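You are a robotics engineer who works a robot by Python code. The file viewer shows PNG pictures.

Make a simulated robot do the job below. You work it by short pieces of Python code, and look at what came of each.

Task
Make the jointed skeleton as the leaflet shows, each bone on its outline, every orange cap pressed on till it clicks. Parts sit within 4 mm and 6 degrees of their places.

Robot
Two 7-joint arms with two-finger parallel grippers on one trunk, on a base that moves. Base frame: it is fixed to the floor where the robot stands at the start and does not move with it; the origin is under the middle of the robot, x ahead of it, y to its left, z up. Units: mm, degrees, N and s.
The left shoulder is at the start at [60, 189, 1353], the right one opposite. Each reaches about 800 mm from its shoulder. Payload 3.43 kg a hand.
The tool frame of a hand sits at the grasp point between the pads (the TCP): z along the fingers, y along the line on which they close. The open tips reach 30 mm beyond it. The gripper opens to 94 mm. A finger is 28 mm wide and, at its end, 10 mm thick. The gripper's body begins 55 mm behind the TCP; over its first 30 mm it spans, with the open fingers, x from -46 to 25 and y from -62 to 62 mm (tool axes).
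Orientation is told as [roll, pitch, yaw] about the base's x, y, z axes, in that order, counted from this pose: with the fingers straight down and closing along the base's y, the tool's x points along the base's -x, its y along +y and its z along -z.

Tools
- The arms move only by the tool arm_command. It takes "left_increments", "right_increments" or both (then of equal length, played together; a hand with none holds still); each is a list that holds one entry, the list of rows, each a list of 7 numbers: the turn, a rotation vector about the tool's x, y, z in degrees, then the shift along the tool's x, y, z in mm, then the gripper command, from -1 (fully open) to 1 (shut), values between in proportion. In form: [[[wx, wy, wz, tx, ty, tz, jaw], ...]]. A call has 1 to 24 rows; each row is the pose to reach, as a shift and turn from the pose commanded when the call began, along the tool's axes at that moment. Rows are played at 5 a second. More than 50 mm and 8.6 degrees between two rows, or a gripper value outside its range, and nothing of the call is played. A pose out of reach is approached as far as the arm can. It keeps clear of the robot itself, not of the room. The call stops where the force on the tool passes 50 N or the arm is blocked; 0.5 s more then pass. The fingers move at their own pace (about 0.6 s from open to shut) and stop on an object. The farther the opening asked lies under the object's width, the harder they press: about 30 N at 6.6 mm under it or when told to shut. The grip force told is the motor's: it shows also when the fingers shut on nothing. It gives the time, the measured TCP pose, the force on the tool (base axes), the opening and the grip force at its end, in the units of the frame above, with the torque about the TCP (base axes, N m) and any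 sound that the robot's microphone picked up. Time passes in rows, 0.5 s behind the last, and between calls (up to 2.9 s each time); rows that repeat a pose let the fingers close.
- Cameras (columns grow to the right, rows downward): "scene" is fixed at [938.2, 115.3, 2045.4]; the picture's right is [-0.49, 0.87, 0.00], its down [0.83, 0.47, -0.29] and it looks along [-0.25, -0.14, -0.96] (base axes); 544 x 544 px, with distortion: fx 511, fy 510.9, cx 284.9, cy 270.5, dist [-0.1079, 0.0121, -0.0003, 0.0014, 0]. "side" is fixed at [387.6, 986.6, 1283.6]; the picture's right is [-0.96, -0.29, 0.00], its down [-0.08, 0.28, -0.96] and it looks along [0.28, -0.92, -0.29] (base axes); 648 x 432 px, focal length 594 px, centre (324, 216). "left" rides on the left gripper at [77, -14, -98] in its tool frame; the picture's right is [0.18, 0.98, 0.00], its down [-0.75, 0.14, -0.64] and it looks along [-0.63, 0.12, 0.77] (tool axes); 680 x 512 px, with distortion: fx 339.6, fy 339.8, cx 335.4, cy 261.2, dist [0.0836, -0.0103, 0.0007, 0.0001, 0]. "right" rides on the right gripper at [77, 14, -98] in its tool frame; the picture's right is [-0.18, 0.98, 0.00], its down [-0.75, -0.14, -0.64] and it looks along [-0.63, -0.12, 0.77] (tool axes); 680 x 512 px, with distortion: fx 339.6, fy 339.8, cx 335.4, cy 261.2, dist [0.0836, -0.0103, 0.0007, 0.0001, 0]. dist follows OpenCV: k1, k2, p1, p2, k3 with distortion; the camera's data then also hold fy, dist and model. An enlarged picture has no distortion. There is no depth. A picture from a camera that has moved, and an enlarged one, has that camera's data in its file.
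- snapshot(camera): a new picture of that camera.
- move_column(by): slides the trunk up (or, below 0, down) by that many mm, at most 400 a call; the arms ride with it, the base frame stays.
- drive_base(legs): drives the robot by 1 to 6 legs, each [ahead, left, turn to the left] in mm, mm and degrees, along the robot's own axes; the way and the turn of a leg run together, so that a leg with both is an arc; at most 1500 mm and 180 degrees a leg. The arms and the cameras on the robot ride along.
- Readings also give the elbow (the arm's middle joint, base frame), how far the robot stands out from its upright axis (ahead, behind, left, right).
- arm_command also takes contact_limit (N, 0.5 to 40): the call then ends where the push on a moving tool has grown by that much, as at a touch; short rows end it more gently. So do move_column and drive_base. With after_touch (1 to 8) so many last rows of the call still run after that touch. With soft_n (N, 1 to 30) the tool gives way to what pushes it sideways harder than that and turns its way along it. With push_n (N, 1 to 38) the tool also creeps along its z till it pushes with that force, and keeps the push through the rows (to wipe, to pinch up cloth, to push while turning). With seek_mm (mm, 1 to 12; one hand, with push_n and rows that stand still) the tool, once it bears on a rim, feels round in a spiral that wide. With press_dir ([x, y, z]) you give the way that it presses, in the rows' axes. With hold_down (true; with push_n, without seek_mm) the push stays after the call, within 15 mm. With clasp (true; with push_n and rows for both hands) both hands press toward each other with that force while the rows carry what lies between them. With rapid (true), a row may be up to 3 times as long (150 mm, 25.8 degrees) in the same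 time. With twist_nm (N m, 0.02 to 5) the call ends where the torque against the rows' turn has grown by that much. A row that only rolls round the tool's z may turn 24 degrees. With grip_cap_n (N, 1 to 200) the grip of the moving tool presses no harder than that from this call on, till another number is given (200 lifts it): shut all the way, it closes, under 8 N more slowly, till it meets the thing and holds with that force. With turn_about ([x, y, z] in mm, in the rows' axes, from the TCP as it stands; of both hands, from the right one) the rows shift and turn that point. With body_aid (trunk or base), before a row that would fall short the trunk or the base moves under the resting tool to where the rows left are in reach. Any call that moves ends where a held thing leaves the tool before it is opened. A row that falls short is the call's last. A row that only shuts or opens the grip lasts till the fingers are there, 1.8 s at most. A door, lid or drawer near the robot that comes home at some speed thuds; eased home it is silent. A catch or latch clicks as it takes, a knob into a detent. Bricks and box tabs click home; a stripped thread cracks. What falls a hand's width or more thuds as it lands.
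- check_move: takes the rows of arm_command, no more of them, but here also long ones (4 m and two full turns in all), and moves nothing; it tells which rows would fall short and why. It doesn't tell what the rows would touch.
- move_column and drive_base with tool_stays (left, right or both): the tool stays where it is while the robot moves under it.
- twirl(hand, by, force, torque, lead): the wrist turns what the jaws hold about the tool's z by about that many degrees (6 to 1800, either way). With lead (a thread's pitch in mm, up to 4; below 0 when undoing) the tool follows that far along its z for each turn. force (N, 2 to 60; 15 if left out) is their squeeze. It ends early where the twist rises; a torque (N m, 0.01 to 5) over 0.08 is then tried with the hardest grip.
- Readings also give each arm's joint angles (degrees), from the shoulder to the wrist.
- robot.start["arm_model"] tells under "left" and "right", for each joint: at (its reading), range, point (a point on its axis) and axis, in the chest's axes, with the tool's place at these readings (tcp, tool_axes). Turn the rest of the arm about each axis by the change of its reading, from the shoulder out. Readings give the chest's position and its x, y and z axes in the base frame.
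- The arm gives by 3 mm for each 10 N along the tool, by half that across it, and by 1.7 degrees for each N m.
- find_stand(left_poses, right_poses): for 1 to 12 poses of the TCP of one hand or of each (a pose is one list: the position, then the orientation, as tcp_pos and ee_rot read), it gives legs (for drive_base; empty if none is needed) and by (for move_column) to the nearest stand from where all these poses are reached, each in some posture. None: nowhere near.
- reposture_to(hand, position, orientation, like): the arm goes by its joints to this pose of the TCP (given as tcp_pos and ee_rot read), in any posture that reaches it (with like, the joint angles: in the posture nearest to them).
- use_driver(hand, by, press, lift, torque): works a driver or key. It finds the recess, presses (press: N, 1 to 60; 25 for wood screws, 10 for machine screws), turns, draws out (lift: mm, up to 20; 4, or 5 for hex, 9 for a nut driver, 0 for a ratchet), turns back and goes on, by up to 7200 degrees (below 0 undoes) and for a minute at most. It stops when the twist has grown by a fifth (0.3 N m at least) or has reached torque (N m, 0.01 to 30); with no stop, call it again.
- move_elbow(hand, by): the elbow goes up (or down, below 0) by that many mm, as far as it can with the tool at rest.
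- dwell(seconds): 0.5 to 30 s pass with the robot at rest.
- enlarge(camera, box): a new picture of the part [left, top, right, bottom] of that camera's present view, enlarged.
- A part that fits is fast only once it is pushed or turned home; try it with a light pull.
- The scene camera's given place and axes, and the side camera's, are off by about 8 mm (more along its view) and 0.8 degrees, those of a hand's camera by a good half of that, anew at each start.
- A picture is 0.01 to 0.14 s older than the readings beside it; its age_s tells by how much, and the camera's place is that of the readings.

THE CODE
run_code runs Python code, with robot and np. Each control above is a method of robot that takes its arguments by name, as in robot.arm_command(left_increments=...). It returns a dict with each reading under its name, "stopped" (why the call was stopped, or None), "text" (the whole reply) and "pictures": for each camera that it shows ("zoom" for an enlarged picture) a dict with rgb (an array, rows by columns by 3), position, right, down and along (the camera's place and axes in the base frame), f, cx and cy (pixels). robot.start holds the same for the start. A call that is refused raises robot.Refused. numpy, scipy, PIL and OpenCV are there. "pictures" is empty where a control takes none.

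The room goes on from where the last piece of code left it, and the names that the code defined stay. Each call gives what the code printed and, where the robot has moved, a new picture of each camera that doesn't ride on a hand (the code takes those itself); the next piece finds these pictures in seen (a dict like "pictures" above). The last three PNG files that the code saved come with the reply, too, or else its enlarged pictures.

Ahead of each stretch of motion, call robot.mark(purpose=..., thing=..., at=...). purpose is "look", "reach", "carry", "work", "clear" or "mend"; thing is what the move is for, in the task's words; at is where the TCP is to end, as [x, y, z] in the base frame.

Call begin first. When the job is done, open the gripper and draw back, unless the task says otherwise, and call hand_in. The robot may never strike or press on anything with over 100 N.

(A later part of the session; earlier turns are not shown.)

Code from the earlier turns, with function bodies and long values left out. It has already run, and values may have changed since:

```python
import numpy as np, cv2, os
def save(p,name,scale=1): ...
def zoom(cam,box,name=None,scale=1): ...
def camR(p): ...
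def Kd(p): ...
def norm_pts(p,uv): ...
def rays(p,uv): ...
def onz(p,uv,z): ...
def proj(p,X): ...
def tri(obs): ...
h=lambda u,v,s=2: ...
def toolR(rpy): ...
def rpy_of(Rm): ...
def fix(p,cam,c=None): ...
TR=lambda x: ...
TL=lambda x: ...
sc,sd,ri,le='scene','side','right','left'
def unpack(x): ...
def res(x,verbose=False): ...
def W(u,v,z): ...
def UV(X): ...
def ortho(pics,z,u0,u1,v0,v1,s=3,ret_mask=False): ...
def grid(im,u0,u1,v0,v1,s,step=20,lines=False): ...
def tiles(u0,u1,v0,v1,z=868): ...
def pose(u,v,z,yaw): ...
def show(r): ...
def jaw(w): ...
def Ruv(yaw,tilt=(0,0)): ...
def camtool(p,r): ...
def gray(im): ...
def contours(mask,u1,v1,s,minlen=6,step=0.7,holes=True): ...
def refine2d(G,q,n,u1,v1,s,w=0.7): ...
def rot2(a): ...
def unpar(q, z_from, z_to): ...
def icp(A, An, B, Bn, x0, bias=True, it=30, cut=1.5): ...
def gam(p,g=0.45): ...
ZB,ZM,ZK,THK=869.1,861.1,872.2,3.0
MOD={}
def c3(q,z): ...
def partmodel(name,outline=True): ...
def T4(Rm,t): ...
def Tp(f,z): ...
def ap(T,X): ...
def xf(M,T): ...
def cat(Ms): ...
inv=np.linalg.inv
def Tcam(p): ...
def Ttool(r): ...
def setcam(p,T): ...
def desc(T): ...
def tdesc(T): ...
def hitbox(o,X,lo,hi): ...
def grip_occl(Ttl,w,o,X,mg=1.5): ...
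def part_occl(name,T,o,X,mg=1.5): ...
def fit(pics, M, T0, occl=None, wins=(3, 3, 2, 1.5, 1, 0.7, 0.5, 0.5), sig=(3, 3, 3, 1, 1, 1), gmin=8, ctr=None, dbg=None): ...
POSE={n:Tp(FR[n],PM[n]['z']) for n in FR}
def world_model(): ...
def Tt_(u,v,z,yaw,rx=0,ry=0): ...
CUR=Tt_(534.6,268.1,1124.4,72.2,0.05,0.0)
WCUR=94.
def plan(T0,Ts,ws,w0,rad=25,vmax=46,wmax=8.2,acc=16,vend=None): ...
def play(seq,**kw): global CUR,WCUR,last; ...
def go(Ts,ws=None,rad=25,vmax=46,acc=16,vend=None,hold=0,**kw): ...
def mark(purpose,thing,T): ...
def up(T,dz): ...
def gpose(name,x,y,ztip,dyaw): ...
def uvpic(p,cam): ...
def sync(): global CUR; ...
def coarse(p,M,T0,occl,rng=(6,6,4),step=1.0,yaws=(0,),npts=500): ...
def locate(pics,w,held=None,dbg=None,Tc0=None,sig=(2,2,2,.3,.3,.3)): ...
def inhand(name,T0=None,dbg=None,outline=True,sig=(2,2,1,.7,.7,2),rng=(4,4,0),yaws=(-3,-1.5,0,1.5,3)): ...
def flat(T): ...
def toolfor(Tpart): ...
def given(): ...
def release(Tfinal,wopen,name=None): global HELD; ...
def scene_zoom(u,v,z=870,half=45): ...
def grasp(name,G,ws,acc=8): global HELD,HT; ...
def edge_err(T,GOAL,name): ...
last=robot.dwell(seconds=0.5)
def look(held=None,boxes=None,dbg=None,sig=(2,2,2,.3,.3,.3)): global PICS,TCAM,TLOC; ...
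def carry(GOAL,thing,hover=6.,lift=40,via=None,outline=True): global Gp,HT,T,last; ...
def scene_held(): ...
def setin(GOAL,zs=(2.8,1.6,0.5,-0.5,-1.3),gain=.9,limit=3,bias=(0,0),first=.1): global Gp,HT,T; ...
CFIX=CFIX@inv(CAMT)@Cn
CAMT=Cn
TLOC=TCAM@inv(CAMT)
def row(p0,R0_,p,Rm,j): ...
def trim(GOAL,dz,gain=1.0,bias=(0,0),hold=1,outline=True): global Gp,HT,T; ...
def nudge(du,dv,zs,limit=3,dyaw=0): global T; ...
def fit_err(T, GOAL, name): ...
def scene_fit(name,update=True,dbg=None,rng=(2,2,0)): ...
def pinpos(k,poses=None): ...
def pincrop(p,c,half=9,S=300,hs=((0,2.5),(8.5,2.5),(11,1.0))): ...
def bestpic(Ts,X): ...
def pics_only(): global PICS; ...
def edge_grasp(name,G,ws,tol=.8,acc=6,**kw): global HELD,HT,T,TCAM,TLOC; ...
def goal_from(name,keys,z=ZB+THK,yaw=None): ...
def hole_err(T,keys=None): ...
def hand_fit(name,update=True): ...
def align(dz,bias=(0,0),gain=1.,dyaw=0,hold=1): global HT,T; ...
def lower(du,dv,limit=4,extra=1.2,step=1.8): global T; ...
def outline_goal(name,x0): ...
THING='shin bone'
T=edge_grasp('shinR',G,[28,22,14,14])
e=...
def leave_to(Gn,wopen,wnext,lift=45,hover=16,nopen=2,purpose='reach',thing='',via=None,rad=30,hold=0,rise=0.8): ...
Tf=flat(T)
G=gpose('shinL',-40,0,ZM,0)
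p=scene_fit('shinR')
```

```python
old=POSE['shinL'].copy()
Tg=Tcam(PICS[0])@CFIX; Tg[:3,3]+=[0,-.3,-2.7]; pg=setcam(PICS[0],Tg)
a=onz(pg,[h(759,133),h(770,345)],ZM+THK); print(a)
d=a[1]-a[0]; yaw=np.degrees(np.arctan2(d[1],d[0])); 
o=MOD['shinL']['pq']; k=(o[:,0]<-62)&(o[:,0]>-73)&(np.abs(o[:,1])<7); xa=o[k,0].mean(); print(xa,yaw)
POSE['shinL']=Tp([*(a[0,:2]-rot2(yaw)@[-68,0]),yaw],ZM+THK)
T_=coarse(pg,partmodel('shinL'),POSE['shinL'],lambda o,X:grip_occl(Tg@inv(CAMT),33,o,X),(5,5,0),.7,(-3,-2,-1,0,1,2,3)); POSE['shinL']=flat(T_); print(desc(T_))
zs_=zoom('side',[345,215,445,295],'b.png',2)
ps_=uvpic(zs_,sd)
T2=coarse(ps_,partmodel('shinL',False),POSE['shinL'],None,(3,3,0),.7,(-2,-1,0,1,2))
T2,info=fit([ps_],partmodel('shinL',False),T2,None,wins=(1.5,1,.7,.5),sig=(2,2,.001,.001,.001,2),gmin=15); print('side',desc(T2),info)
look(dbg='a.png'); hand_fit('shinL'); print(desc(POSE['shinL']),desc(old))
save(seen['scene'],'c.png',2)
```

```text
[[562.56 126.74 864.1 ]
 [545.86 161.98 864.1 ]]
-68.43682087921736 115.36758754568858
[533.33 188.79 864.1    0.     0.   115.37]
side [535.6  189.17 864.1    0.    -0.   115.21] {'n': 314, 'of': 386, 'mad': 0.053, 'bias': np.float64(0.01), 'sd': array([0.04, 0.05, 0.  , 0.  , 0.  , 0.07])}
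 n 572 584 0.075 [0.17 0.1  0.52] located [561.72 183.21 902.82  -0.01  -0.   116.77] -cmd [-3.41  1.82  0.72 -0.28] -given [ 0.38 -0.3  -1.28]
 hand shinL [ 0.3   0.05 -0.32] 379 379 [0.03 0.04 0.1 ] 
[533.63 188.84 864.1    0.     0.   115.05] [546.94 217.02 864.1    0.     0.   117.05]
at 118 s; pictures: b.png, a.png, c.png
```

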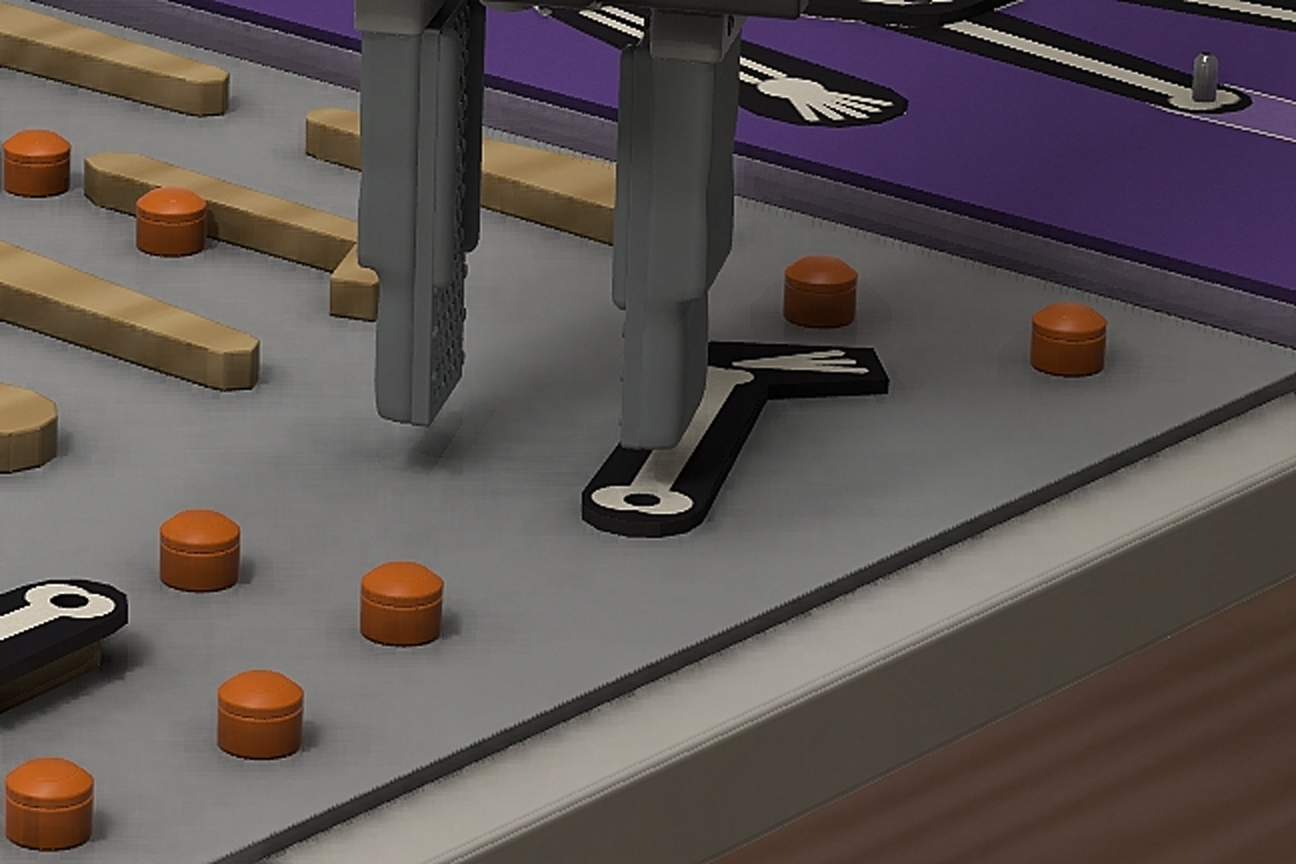

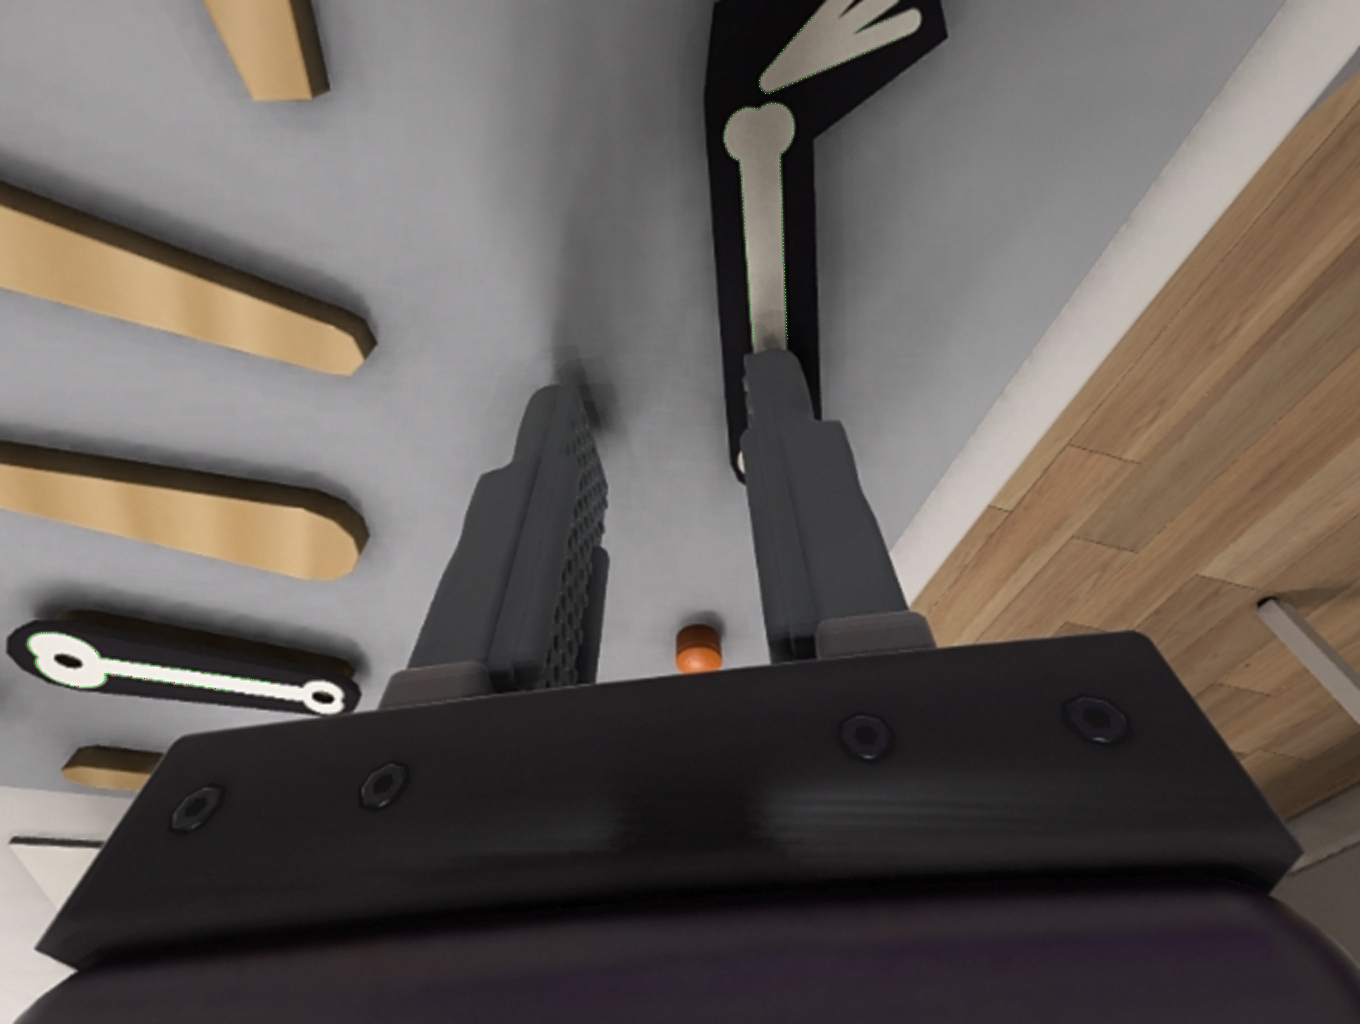

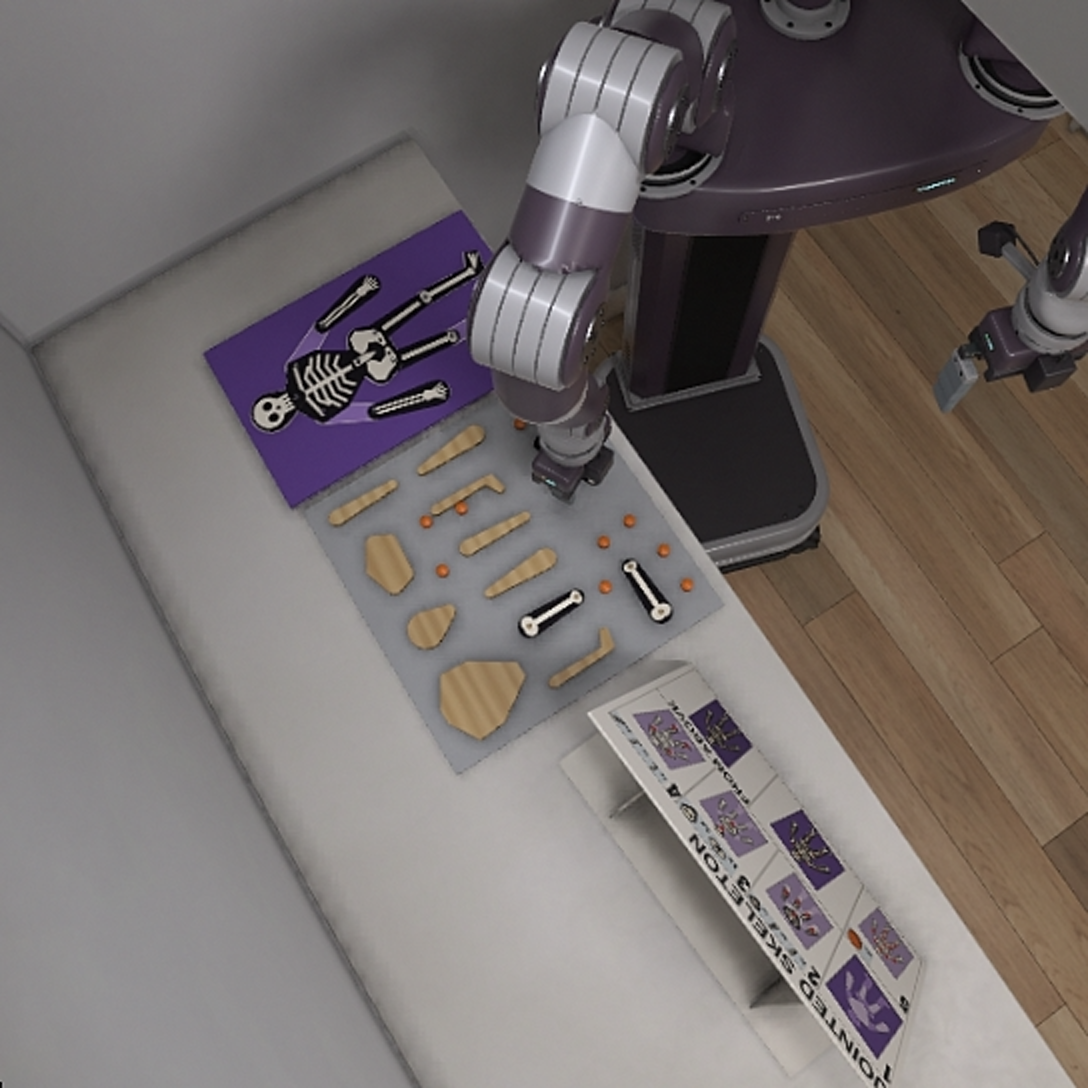

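```python
G=gpose('shinL',-40,0,ZM,0); print(tdesc(G))
sync(); mark('mend','shin bone',G)
go([up(G,10)],acc=10,hold=1)
look(dbg='a.png'); hand_fit('shinL')
```

```text
[550.57 152.6  891.1    0.     0.   115.05]
rows 5
t 118.6 stop None | uvz [551.55 151.69 903.5 ] rot [  0.2  -0.2 115.8] F [-0.8, -0.2, 0.3] M [-0.02, 0.0, -0.02] w 33.1 g 0.0
   > right joints allow a turn about the tool's z of: [250.0, -80.0]
 n 785 795 0.04 [0.12 0.08 0.32] located [551.4  150.88 899.84   0.21  -0.37 115.39] -cmd [ 0.83 -1.72 -1.26  0.34] -given [-0.51 -1.6  -3.42]
 hand shinL [-0.01 -0.    0.01] 771 772 [0.02 0.03 0.04]
at 119 s; pictures: scene, side, a.png
```

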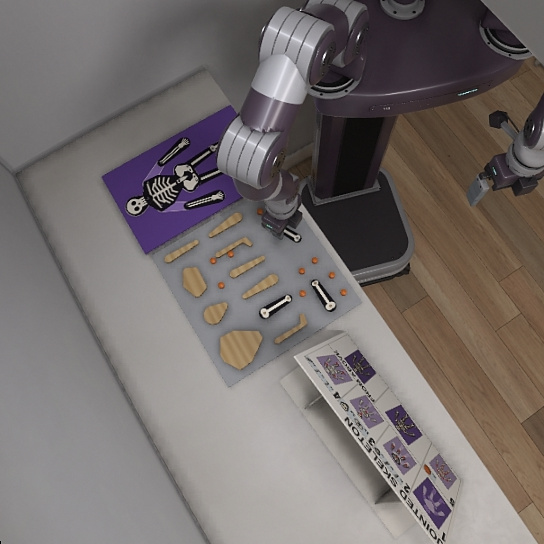

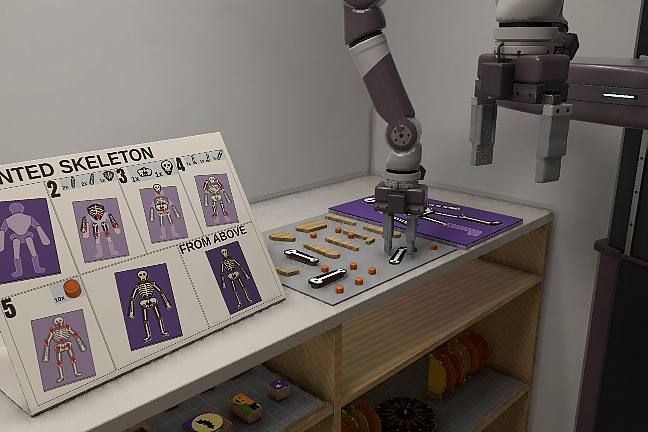

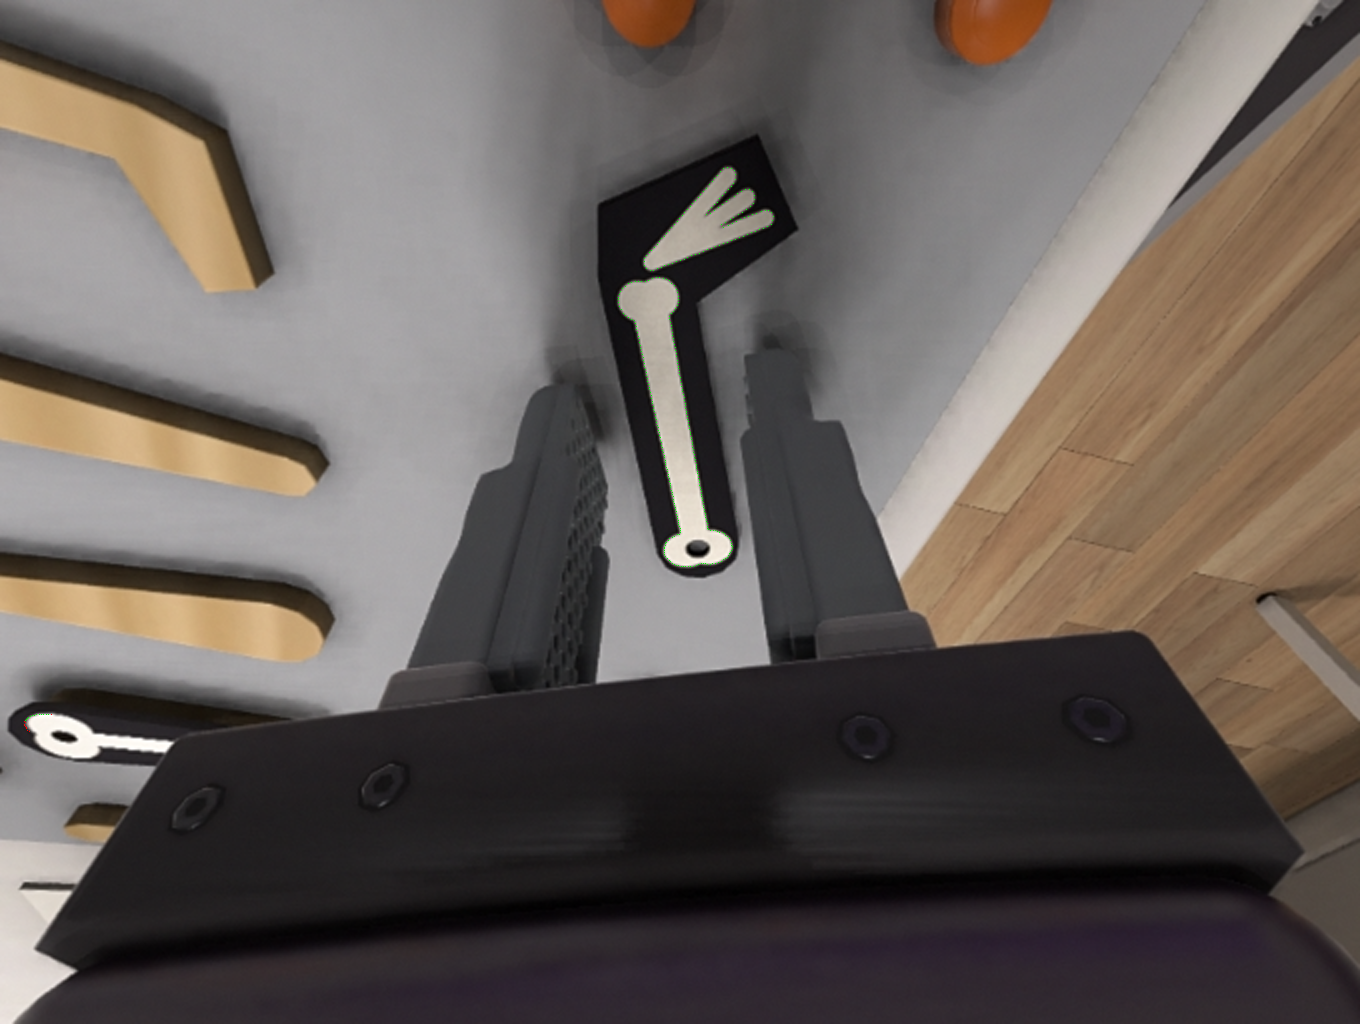

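```python
sync(); mark('reach','shin bone',G); a=tdesc(CUR); g=tdesc(G)
play([(Tt_(g[0],g[1]-.5,z,a[5]),WCUR) for z in (898,895.5,893.3,891.8,890.6,889.6)],contact_limit=2.5)
look(); sync()
play([(up(CUR,.2),w) for w in (28,22,14,14)]); HELD='shinL'; pics_only(); T=inhand(HELD,POSE[HELD],sig=(2,2,1.5,1,1,2)); HT=inv(TLOC)@T
save(PICS[1],'a.png',1.2)
```

```text
t 120.4 stop stopped in row 6 (right hand): the force on the tool changed by as much as was asked; the commanded pose now lies on the row's line, as far along as the tool got | uvz [549.74 152.32 894.1 ] rot [  0.2  -0.1 115.8] F [0.0, 0.1, 0.4] M [0.0, -0.03, -0.02] w 33.1 g 0.0
   > right joints allow a turn about the tool's z of: [250.0, -80.0]
   > stopped in row 6 (right hand): the force on the tool changed by as much as was asked; the commanded pose now lies on the row's line, as far along as the tool got
 n 772 775 0.039 [0.12 0.08 0.3 ] located [549.23 152.95 891.43   0.27  -0.22 115.33] -cmd [-1.34  0.85  1.83 -0.06] -given [-0.81 -3.19 -2.05]
t 121.9 stop None | uvz [549.48 151.95 894.3 ] rot [ -0.1   0.1 115.7] F [-0.5, 1.3, 0.6] M [0.0, 0.01, 0.03] w 19.3 g 23.3
   > right joints allow a turn about the tool's z of: [250.0, -80.0]
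shinL {'n': 1037, 'of': 1038, 'mad': 0.037, 'bias': np.float64(-0.03), 'sd': array([0.02, 0.07, 0.17, 0.17, 0.44, 0.04])} 
 world [531.86 188.16 864.7    0.22  -0.33 116.37] in tool [-39.15   0.52  26.88   0.05  -0.1   -1.05]
at 122 s; pictures: scene, side, a.png
```

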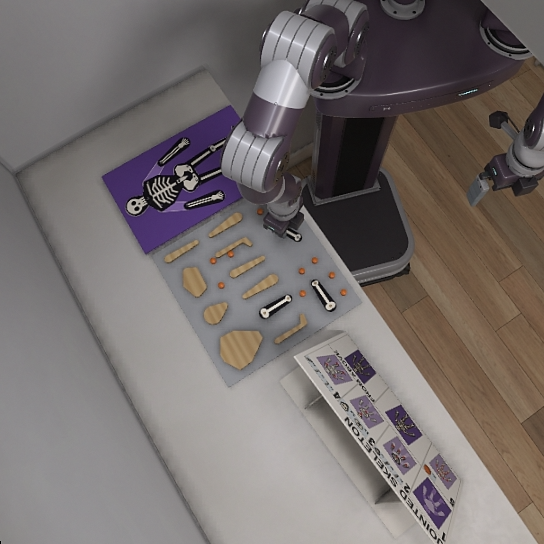

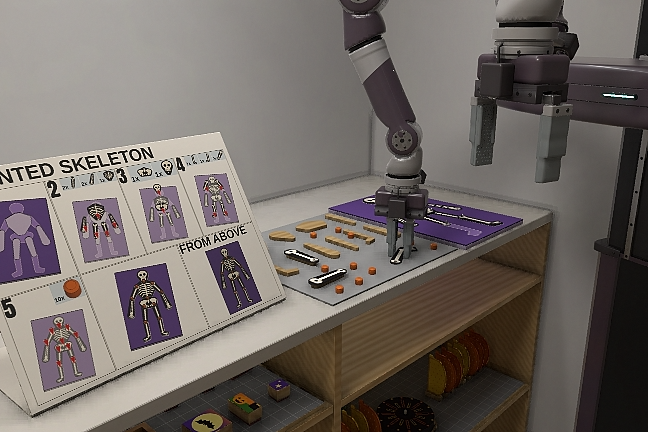

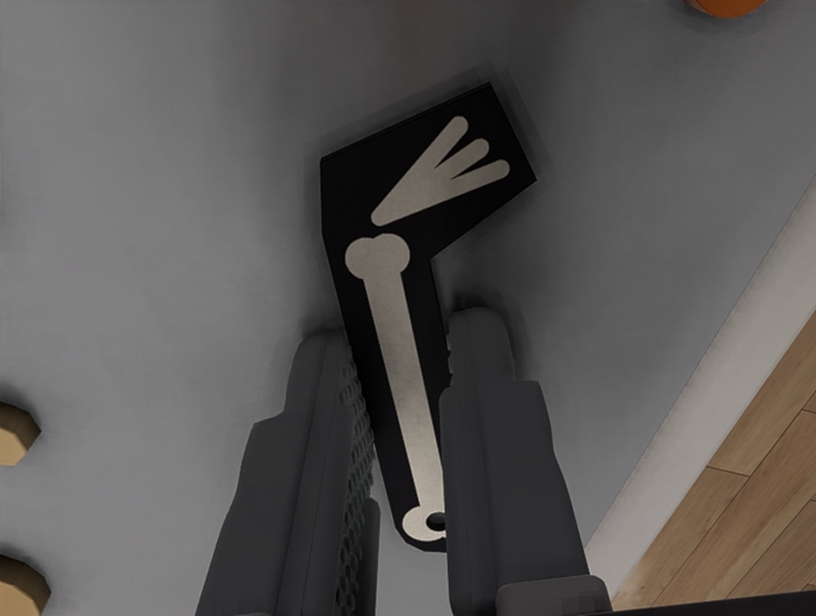

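```python
KEYS=['kneeL']; GOAL=goal_from('shinL',KEYS,yaw=0.1)
carry(GOAL,'shin bone',hover=14.5,lift=42,via=[Tt_(580,42,940,57)]); e=hole_err(T); save(gam(PICS[0],.6),'a.png',2)
```

```text
goal [586.31 -67.91] 0.1 misfit [[0.0, 0.0]]
rows 23
t 127.2 stop None | uvz [549.45 -66.54 915.5 ] rot [ 0.  -0.1 -0.5] F [0.5, 0.3, 0.1] M [0.0, -0.01, -0.03] w 19.3 g 23.9
   > right joints allow a turn about the tool's z of: [200.0, -130.0]
 n 1029 1033 0.043 [0.04 0.06 0.08] located [550.78 -68.92 913.93   0.01  -0.43  -0.67] -cmd [ 3.72 -1.01  0.6   0.28] -given [-1.23 -0.52 -2.86]
shinL {'n': 888, 'of': 1038, 'mad': 0.04, 'bias': np.float64(-0.03), 'sd': array([0.08, 0.03, 0.19, 0.43, 0.16, 0.05])} 
 world [590.14 -68.93 887.34   0.01  -0.58   0.27] in tool [-39.16   0.45  26.89  -0.01  -0.15  -0.94]
 goal [586.31 -67.91 872.1    0.     0.     0.1 ] err [ 3.82 -1.02 15.24  0.01 -0.58  0.17] worst 4.048533566834513
 holes-pins [[3.85, -1.02, 15.24]]
at 127 s; pictures: scene, side, a.png
```

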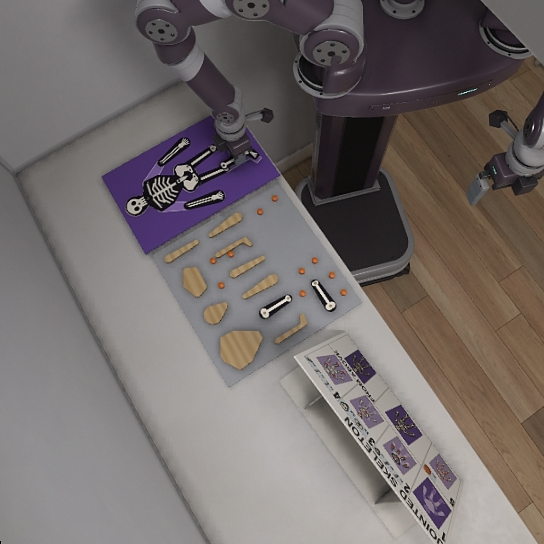

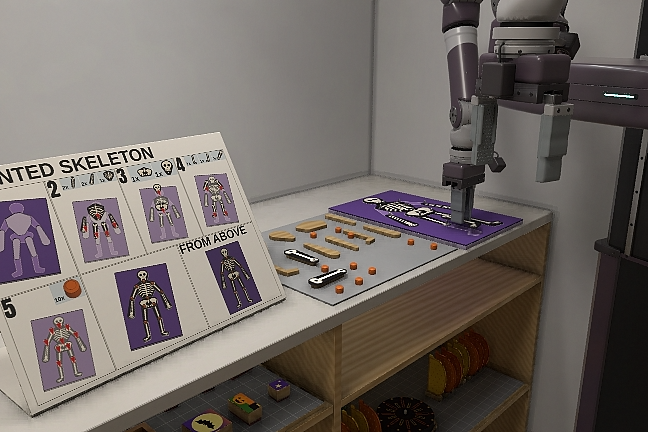

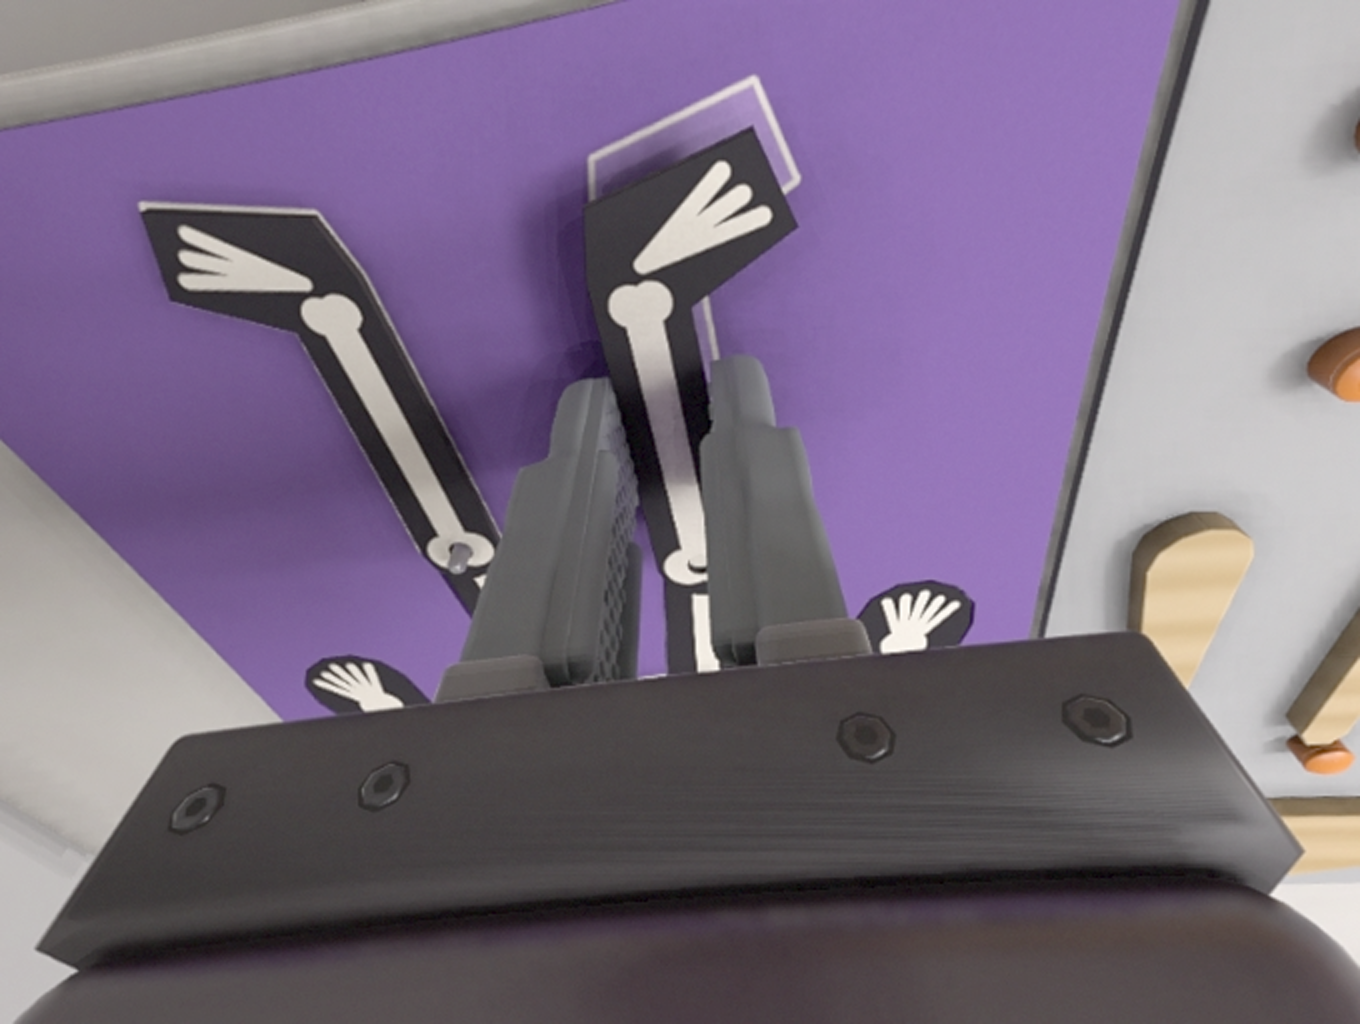

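```python
e=align(11.8,bias=(0,-.2))
if np.abs(e[:,:2]).max()<1.3:
    m=e.mean(0); e=lower(-.7*m[0],-.7*m[1],limit=3,extra=1.2)
save(gam(scene_zoom(560,-80),.7),'a.png',1.5)
```

```text
holes-pins [[3.85, -1.02, 15.24]]
t 128.0 stop None | uvz [545.08 -65.35 912.7 ] rot [ 0.  -0.1 -0.5] F [0.1, -0.8, 0.4] M [0.02, 0.01, -0.01] w 19.3 g 23.3
   > right joints allow a turn about the tool's z of: [200.0, -130.0]
 n 754 754 0.046 [0.08 0.2  0.28] located [547.27 -67.79 910.47  -0.04  -0.39  -0.64] -cmd [ 0.35  0.31 -0.03  0.03] -given [-0.73 -0.57 -2.76]
shinL {'n': 867, 'of': 1040, 'mad': 0.042, 'bias': np.float64(-0.02), 'sd': array([0.09, 0.03, 0.2 , 0.44, 0.16, 0.05])} 
 world [586.51 -67.79 883.97   0.03  -0.43   0.28] in tool [-39.05   0.46  26.77  -0.08  -0.04  -0.92]
 yaw err 0.1830323902005496
 holes-pins [[0.22, 0.12, 11.87]]
 holes-pins [[0.22, 0.12, 11.87]]
t 130.3 stop stopped in row 8 (right hand): the force on the tool changed by as much as was asked; the commanded pose now lies on the row's line, as far along as the tool got | uvz [545.95 -65.91 901.2 ] rot [ 0.  -0.1 -0.5] F [-0.1, 0.5, 1.1] M [-0.01, 0.0, -0.02] w 19.3 g 23.3
   > right joints allow a turn about the tool's z of: [200.0, -130.0]
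   > stopped in row 8 (right hand): the force on the tool changed by as much as was asked; the commanded pose now lies on the row's line, as far along as the tool got
 n 652 652 0.038 [0.17 0.19 0.37] located [546.94 -67.45 899.22   0.02  -0.26  -0.74] -cmd [-0.17  0.43  1.82 -0.1 ] -given [ 0.09 -1.11 -2.81]
shinL {'n': 643, 'of': 648, 'mad': 0.037, 'bias': np.float64(-0.03), 'sd': array([0.19, 0.05, 0.42, 0.67, 0.27, 0.06])} 
 world [586.24 -67.55 872.37   0.11  -0.04   0.06] in tool [-39.17   0.39  27.04  -0.09   0.22  -0.8 ]
 err [-0.07  0.36  0.27  0.11 -0.04 -0.04]
 holes-pins [[-0.07, 0.36, 0.27]]
at 130 s; pictures: scene, side, a.png
```

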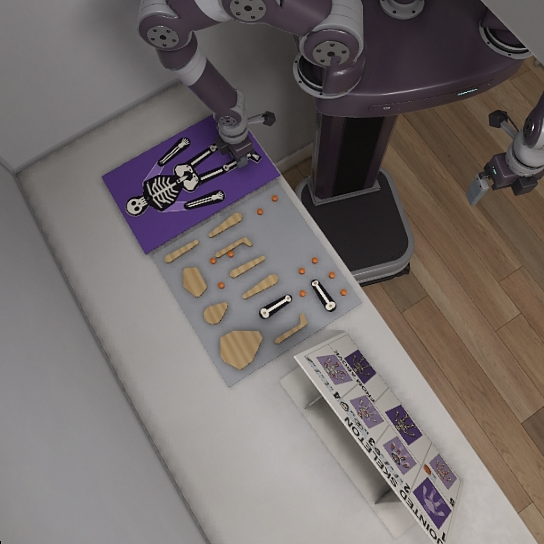

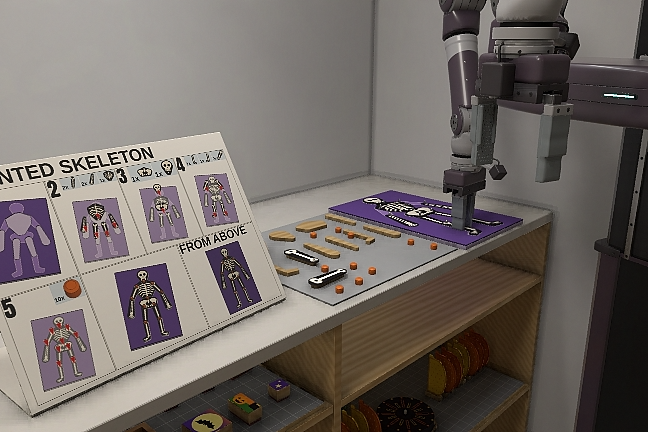

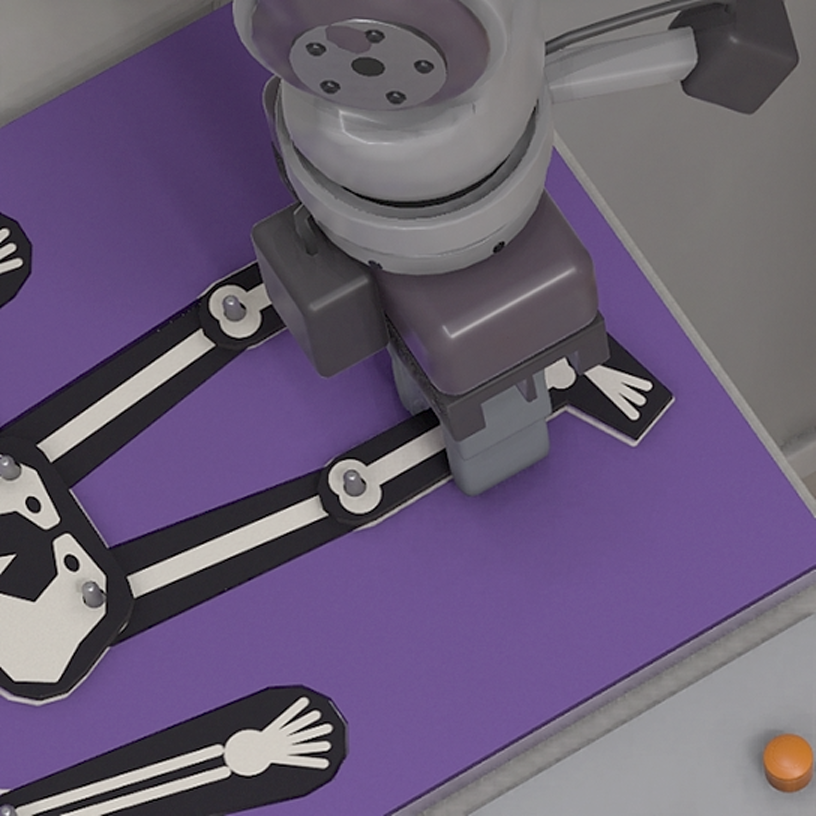

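```python
sync(); Tf=flat(T); Tf[2,3]=ZB+THK; release(Tf,32)
scene_fit('uarmA'); scene_fit('uarmB')
G=gpose('uarmA',-30,0,ZK-THK-0.6,0); print(tdesc(G))
leave_to(G,32,40,thing='upper arm bone',hover=11,lift=44,hold=1,rise=1.2); THING='upper arm bone'
look(dbg='a.png')
for n in ('shinL','shinR','thighA','thighB','foreA','foreB','rib'): p=scene_fit(n)
```

```text
scene uarmA [701.18 306.72   0.04] was [701.2  306.72   0.08] 307 307 0.022
scene uarmB [562.9  374.87  90.01] was [562.89 375.    90.03] 307 307 0.023
[671.18 306.7  898.6    0.     0.     0.04]
rows 18
t 134.7 stop None | uvz [669.85 309.62 911.4 ] rot [0.  0.1 0.2] F [0.3, -0.6, -0.2] M [0.03, 0.0, 0.03] w 45.2 g 0.2
   > right joints allow a turn about the tool's z of: [130.0, -210.0]
 n 614 614 0.039 [0.1  0.17 0.35] located [672.11 308.12 908.84   0.03  -0.07  -0.03] -cmd [ 0.93  1.42 -0.76 -0.07] -given [-0.24  0.75 -2.65]
scene shinL [585.66 -67.53   0.2 ] was [586.24 -67.55   0.06] 291 386 0.039
scene shinR [ 586.33 -135.14    0.23] was [ 586.35 -135.15    0.22] 413 413 0.042
scene thighA [ 666.17 -125.45    6.9 ] was [ 666.55 -125.38    7.15] 181 181 0.025
scene thighB [665.24 -77.38  -7.06] was [666.67 -77.54  -6.86] 185 185 0.04
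scene foreA [720.02 -29.85 -13.96] was [720.02 -29.83 -13.96] 618 619 0.035
scene foreB [ 719.55 -174.32   13.66] was [ 719.59 -174.46   13.66] 617 617 0.031
scene rib [ 775.39 -101.51    0.07] was [ 775.39 -101.51    0.07] 1311 1311 0.027
at 135 s; pictures: scene, side, a.png
```

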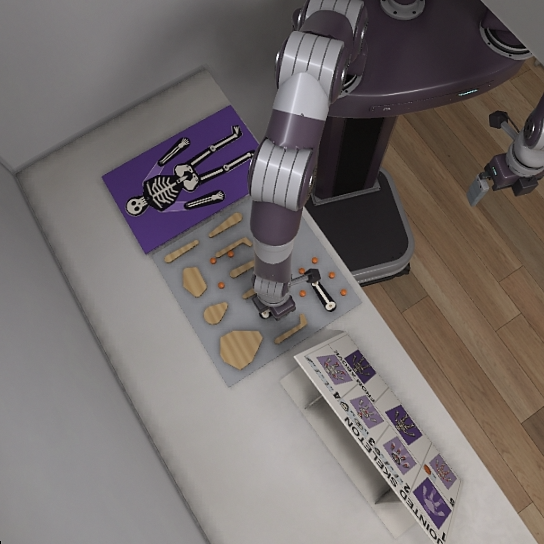

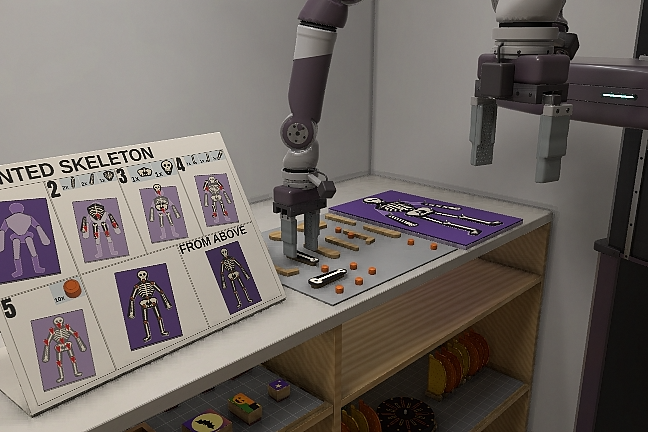

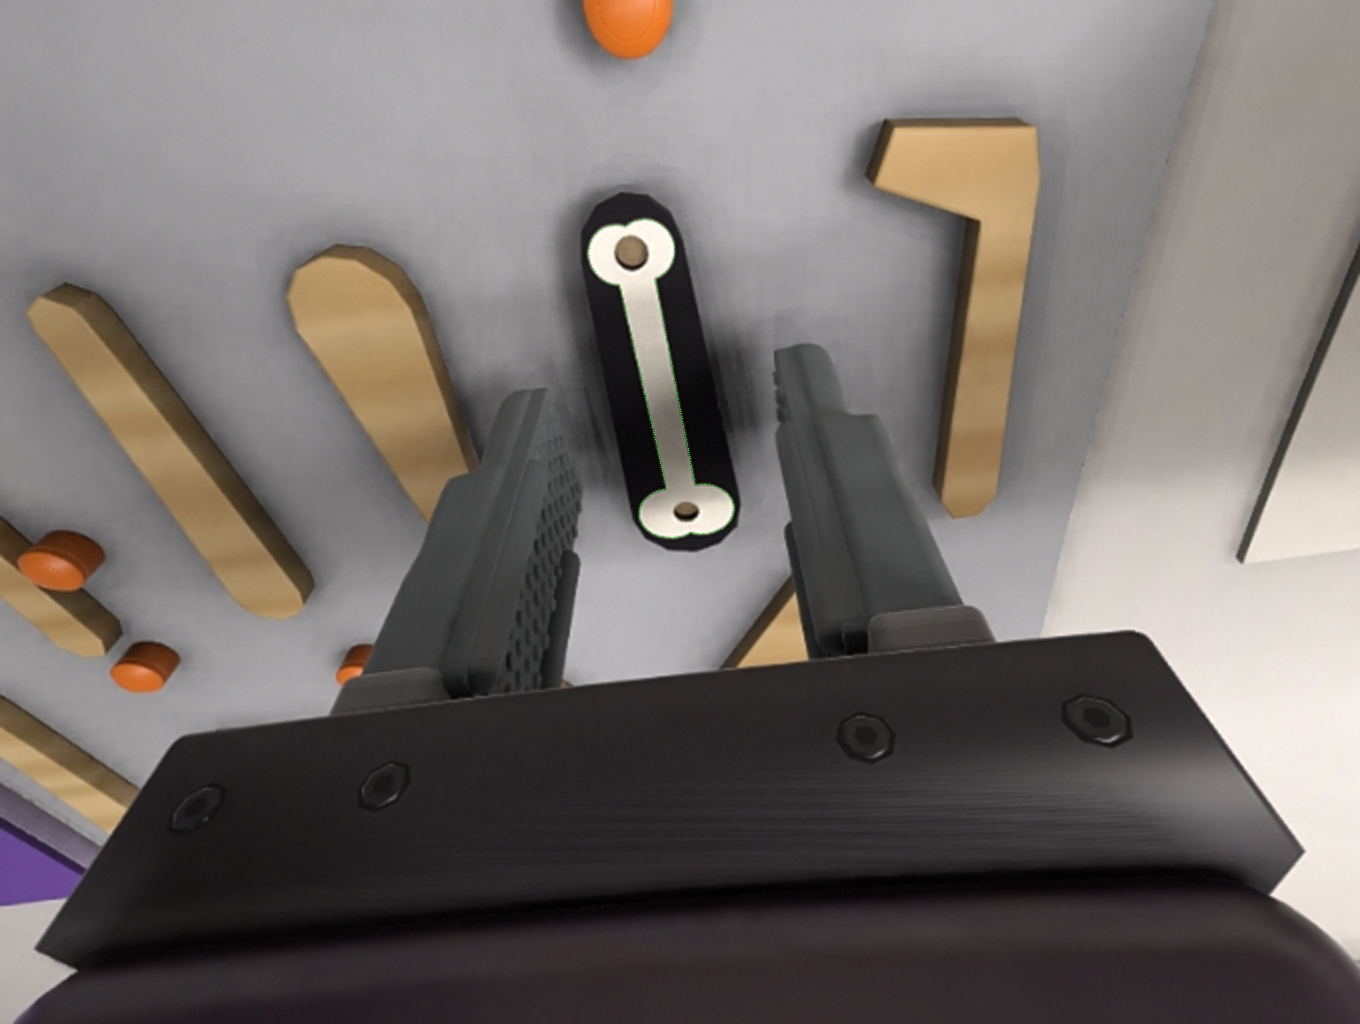

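```python
POSE['thighB']=Tp([666.67,-77.54,-6.9],ZB); POSE['thighA']=Tp([666.55,-125.4,7.0],ZB)
_plan=plan
def plan(T0,Ts,ws,w0,*a,**k):
    seq=_plan(T0,Ts,ws,w0,*a,**k); out=[]; w=w0; wf=seq[-1][1]
    for T_,x in seq:   # change the opening in clear steps only
        if abs(x-w)>=5 or (abs(x-wf)<1e-3): w=x if abs(x-wf)>=5 else wf
        out.append((T_,w))
    return out
WCUR=45.2
T=edge_grasp('uarmA',G,[36,29,20,20]); save(PICS[1],'b.png',1.2)
if 22<last['right_gripper_width']<28:
    KEYS=['shL','elbL']; GOAL=goal_from('uarmA',KEYS)
    carry(GOAL,'upper arm bone',hover=14.5,lift=38); hole_err(T); save(gam(PICS[0],.6),'a.png',2)
```

```text
t 136.2 stop None | uvz [668.12 305.41 901.2 ] rot [-0.1  0.2  0.3] F [-0.7, 0.1, 1.0] M [0.04, -0.03, 0.01] w 45.2 g 0.1
   > right joints allow a turn about the tool's z of: [130.0, -210.0]
 n 614 614 0.038 [0.11 0.12 0.34] located [670.83 305.59 898.46  -0.04   0.09  -0.  ] -cmd [-0.34 -1.11 -0.14  0.03] -given [-0.17  1.65 -2.24]
dz 0
t 137.8 stop None | uvz [667.54 305.44 901.6 ] rot [-0.1  0.1  0.2] F [0.2, 0.4, 0.7] M [0.01, -0.01, 0.01] w 24.8 g 17.9
   > right joints allow a turn about the tool's z of: [130.0, -210.0]
uarmA {'n': 854, 'of': 854, 'mad': 0.043, 'bias': np.float64(-0.03), 'sd': array([0.12, 0.04, 0.25, 0.42, 0.21, 0.05])} 
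 world [701.35 305.58 872.77  -1.07  -0.22  -0.32] in tool [-30.56   0.01  25.64   1.02  -0.31   0.32]
goal [775.52 -63.24] -31.10497868043181 misfit [[0.2, -0.12], [-0.2, 0.12]]
rows 17
t 141.3 stop None | uvz [746.32 -46.57 915.3 ] rot [ -0.2   0.  -30.8] F [0.3, -1.3, -0.5] M [0.0, 0.02, -0.03] w 24.8 g 17.2
   > right joints allow a turn about the tool's z of: [150.0, -190.0]
 n 2679 2741 0.055 [0.06 0.03 0.08] located [748.31 -48.13 913.32  -0.13  -0.22 -30.94] -cmd [-0.99 -0.51  1.04 -0.15] -given [ 0.13 -0.36 -2.75]
uarmA {'n': 712, 'of': 854, 'mad': 0.043, 'bias': np.float64(-0.04), 'sd': array([0.11, 0.11, 0.3 , 0.38, 0.31, 0.06])} 
 world [774.66 -63.99 887.71  -1.24  -0.62 -31.27] in tool [-30.65  -0.    25.74   1.12  -0.39   0.33]
 goal [775.52 -63.24 872.1    0.     0.   -31.1 ] err [-0.86 -0.75 15.61 -1.24 -0.62 -0.16] worst 1.17668743940869
 holes-pins [[-0.66, -0.94, 15.61], [-0.96, -0.55, 14.91]]
at 141 s; pictures: scene, side, b.png, a.png
```

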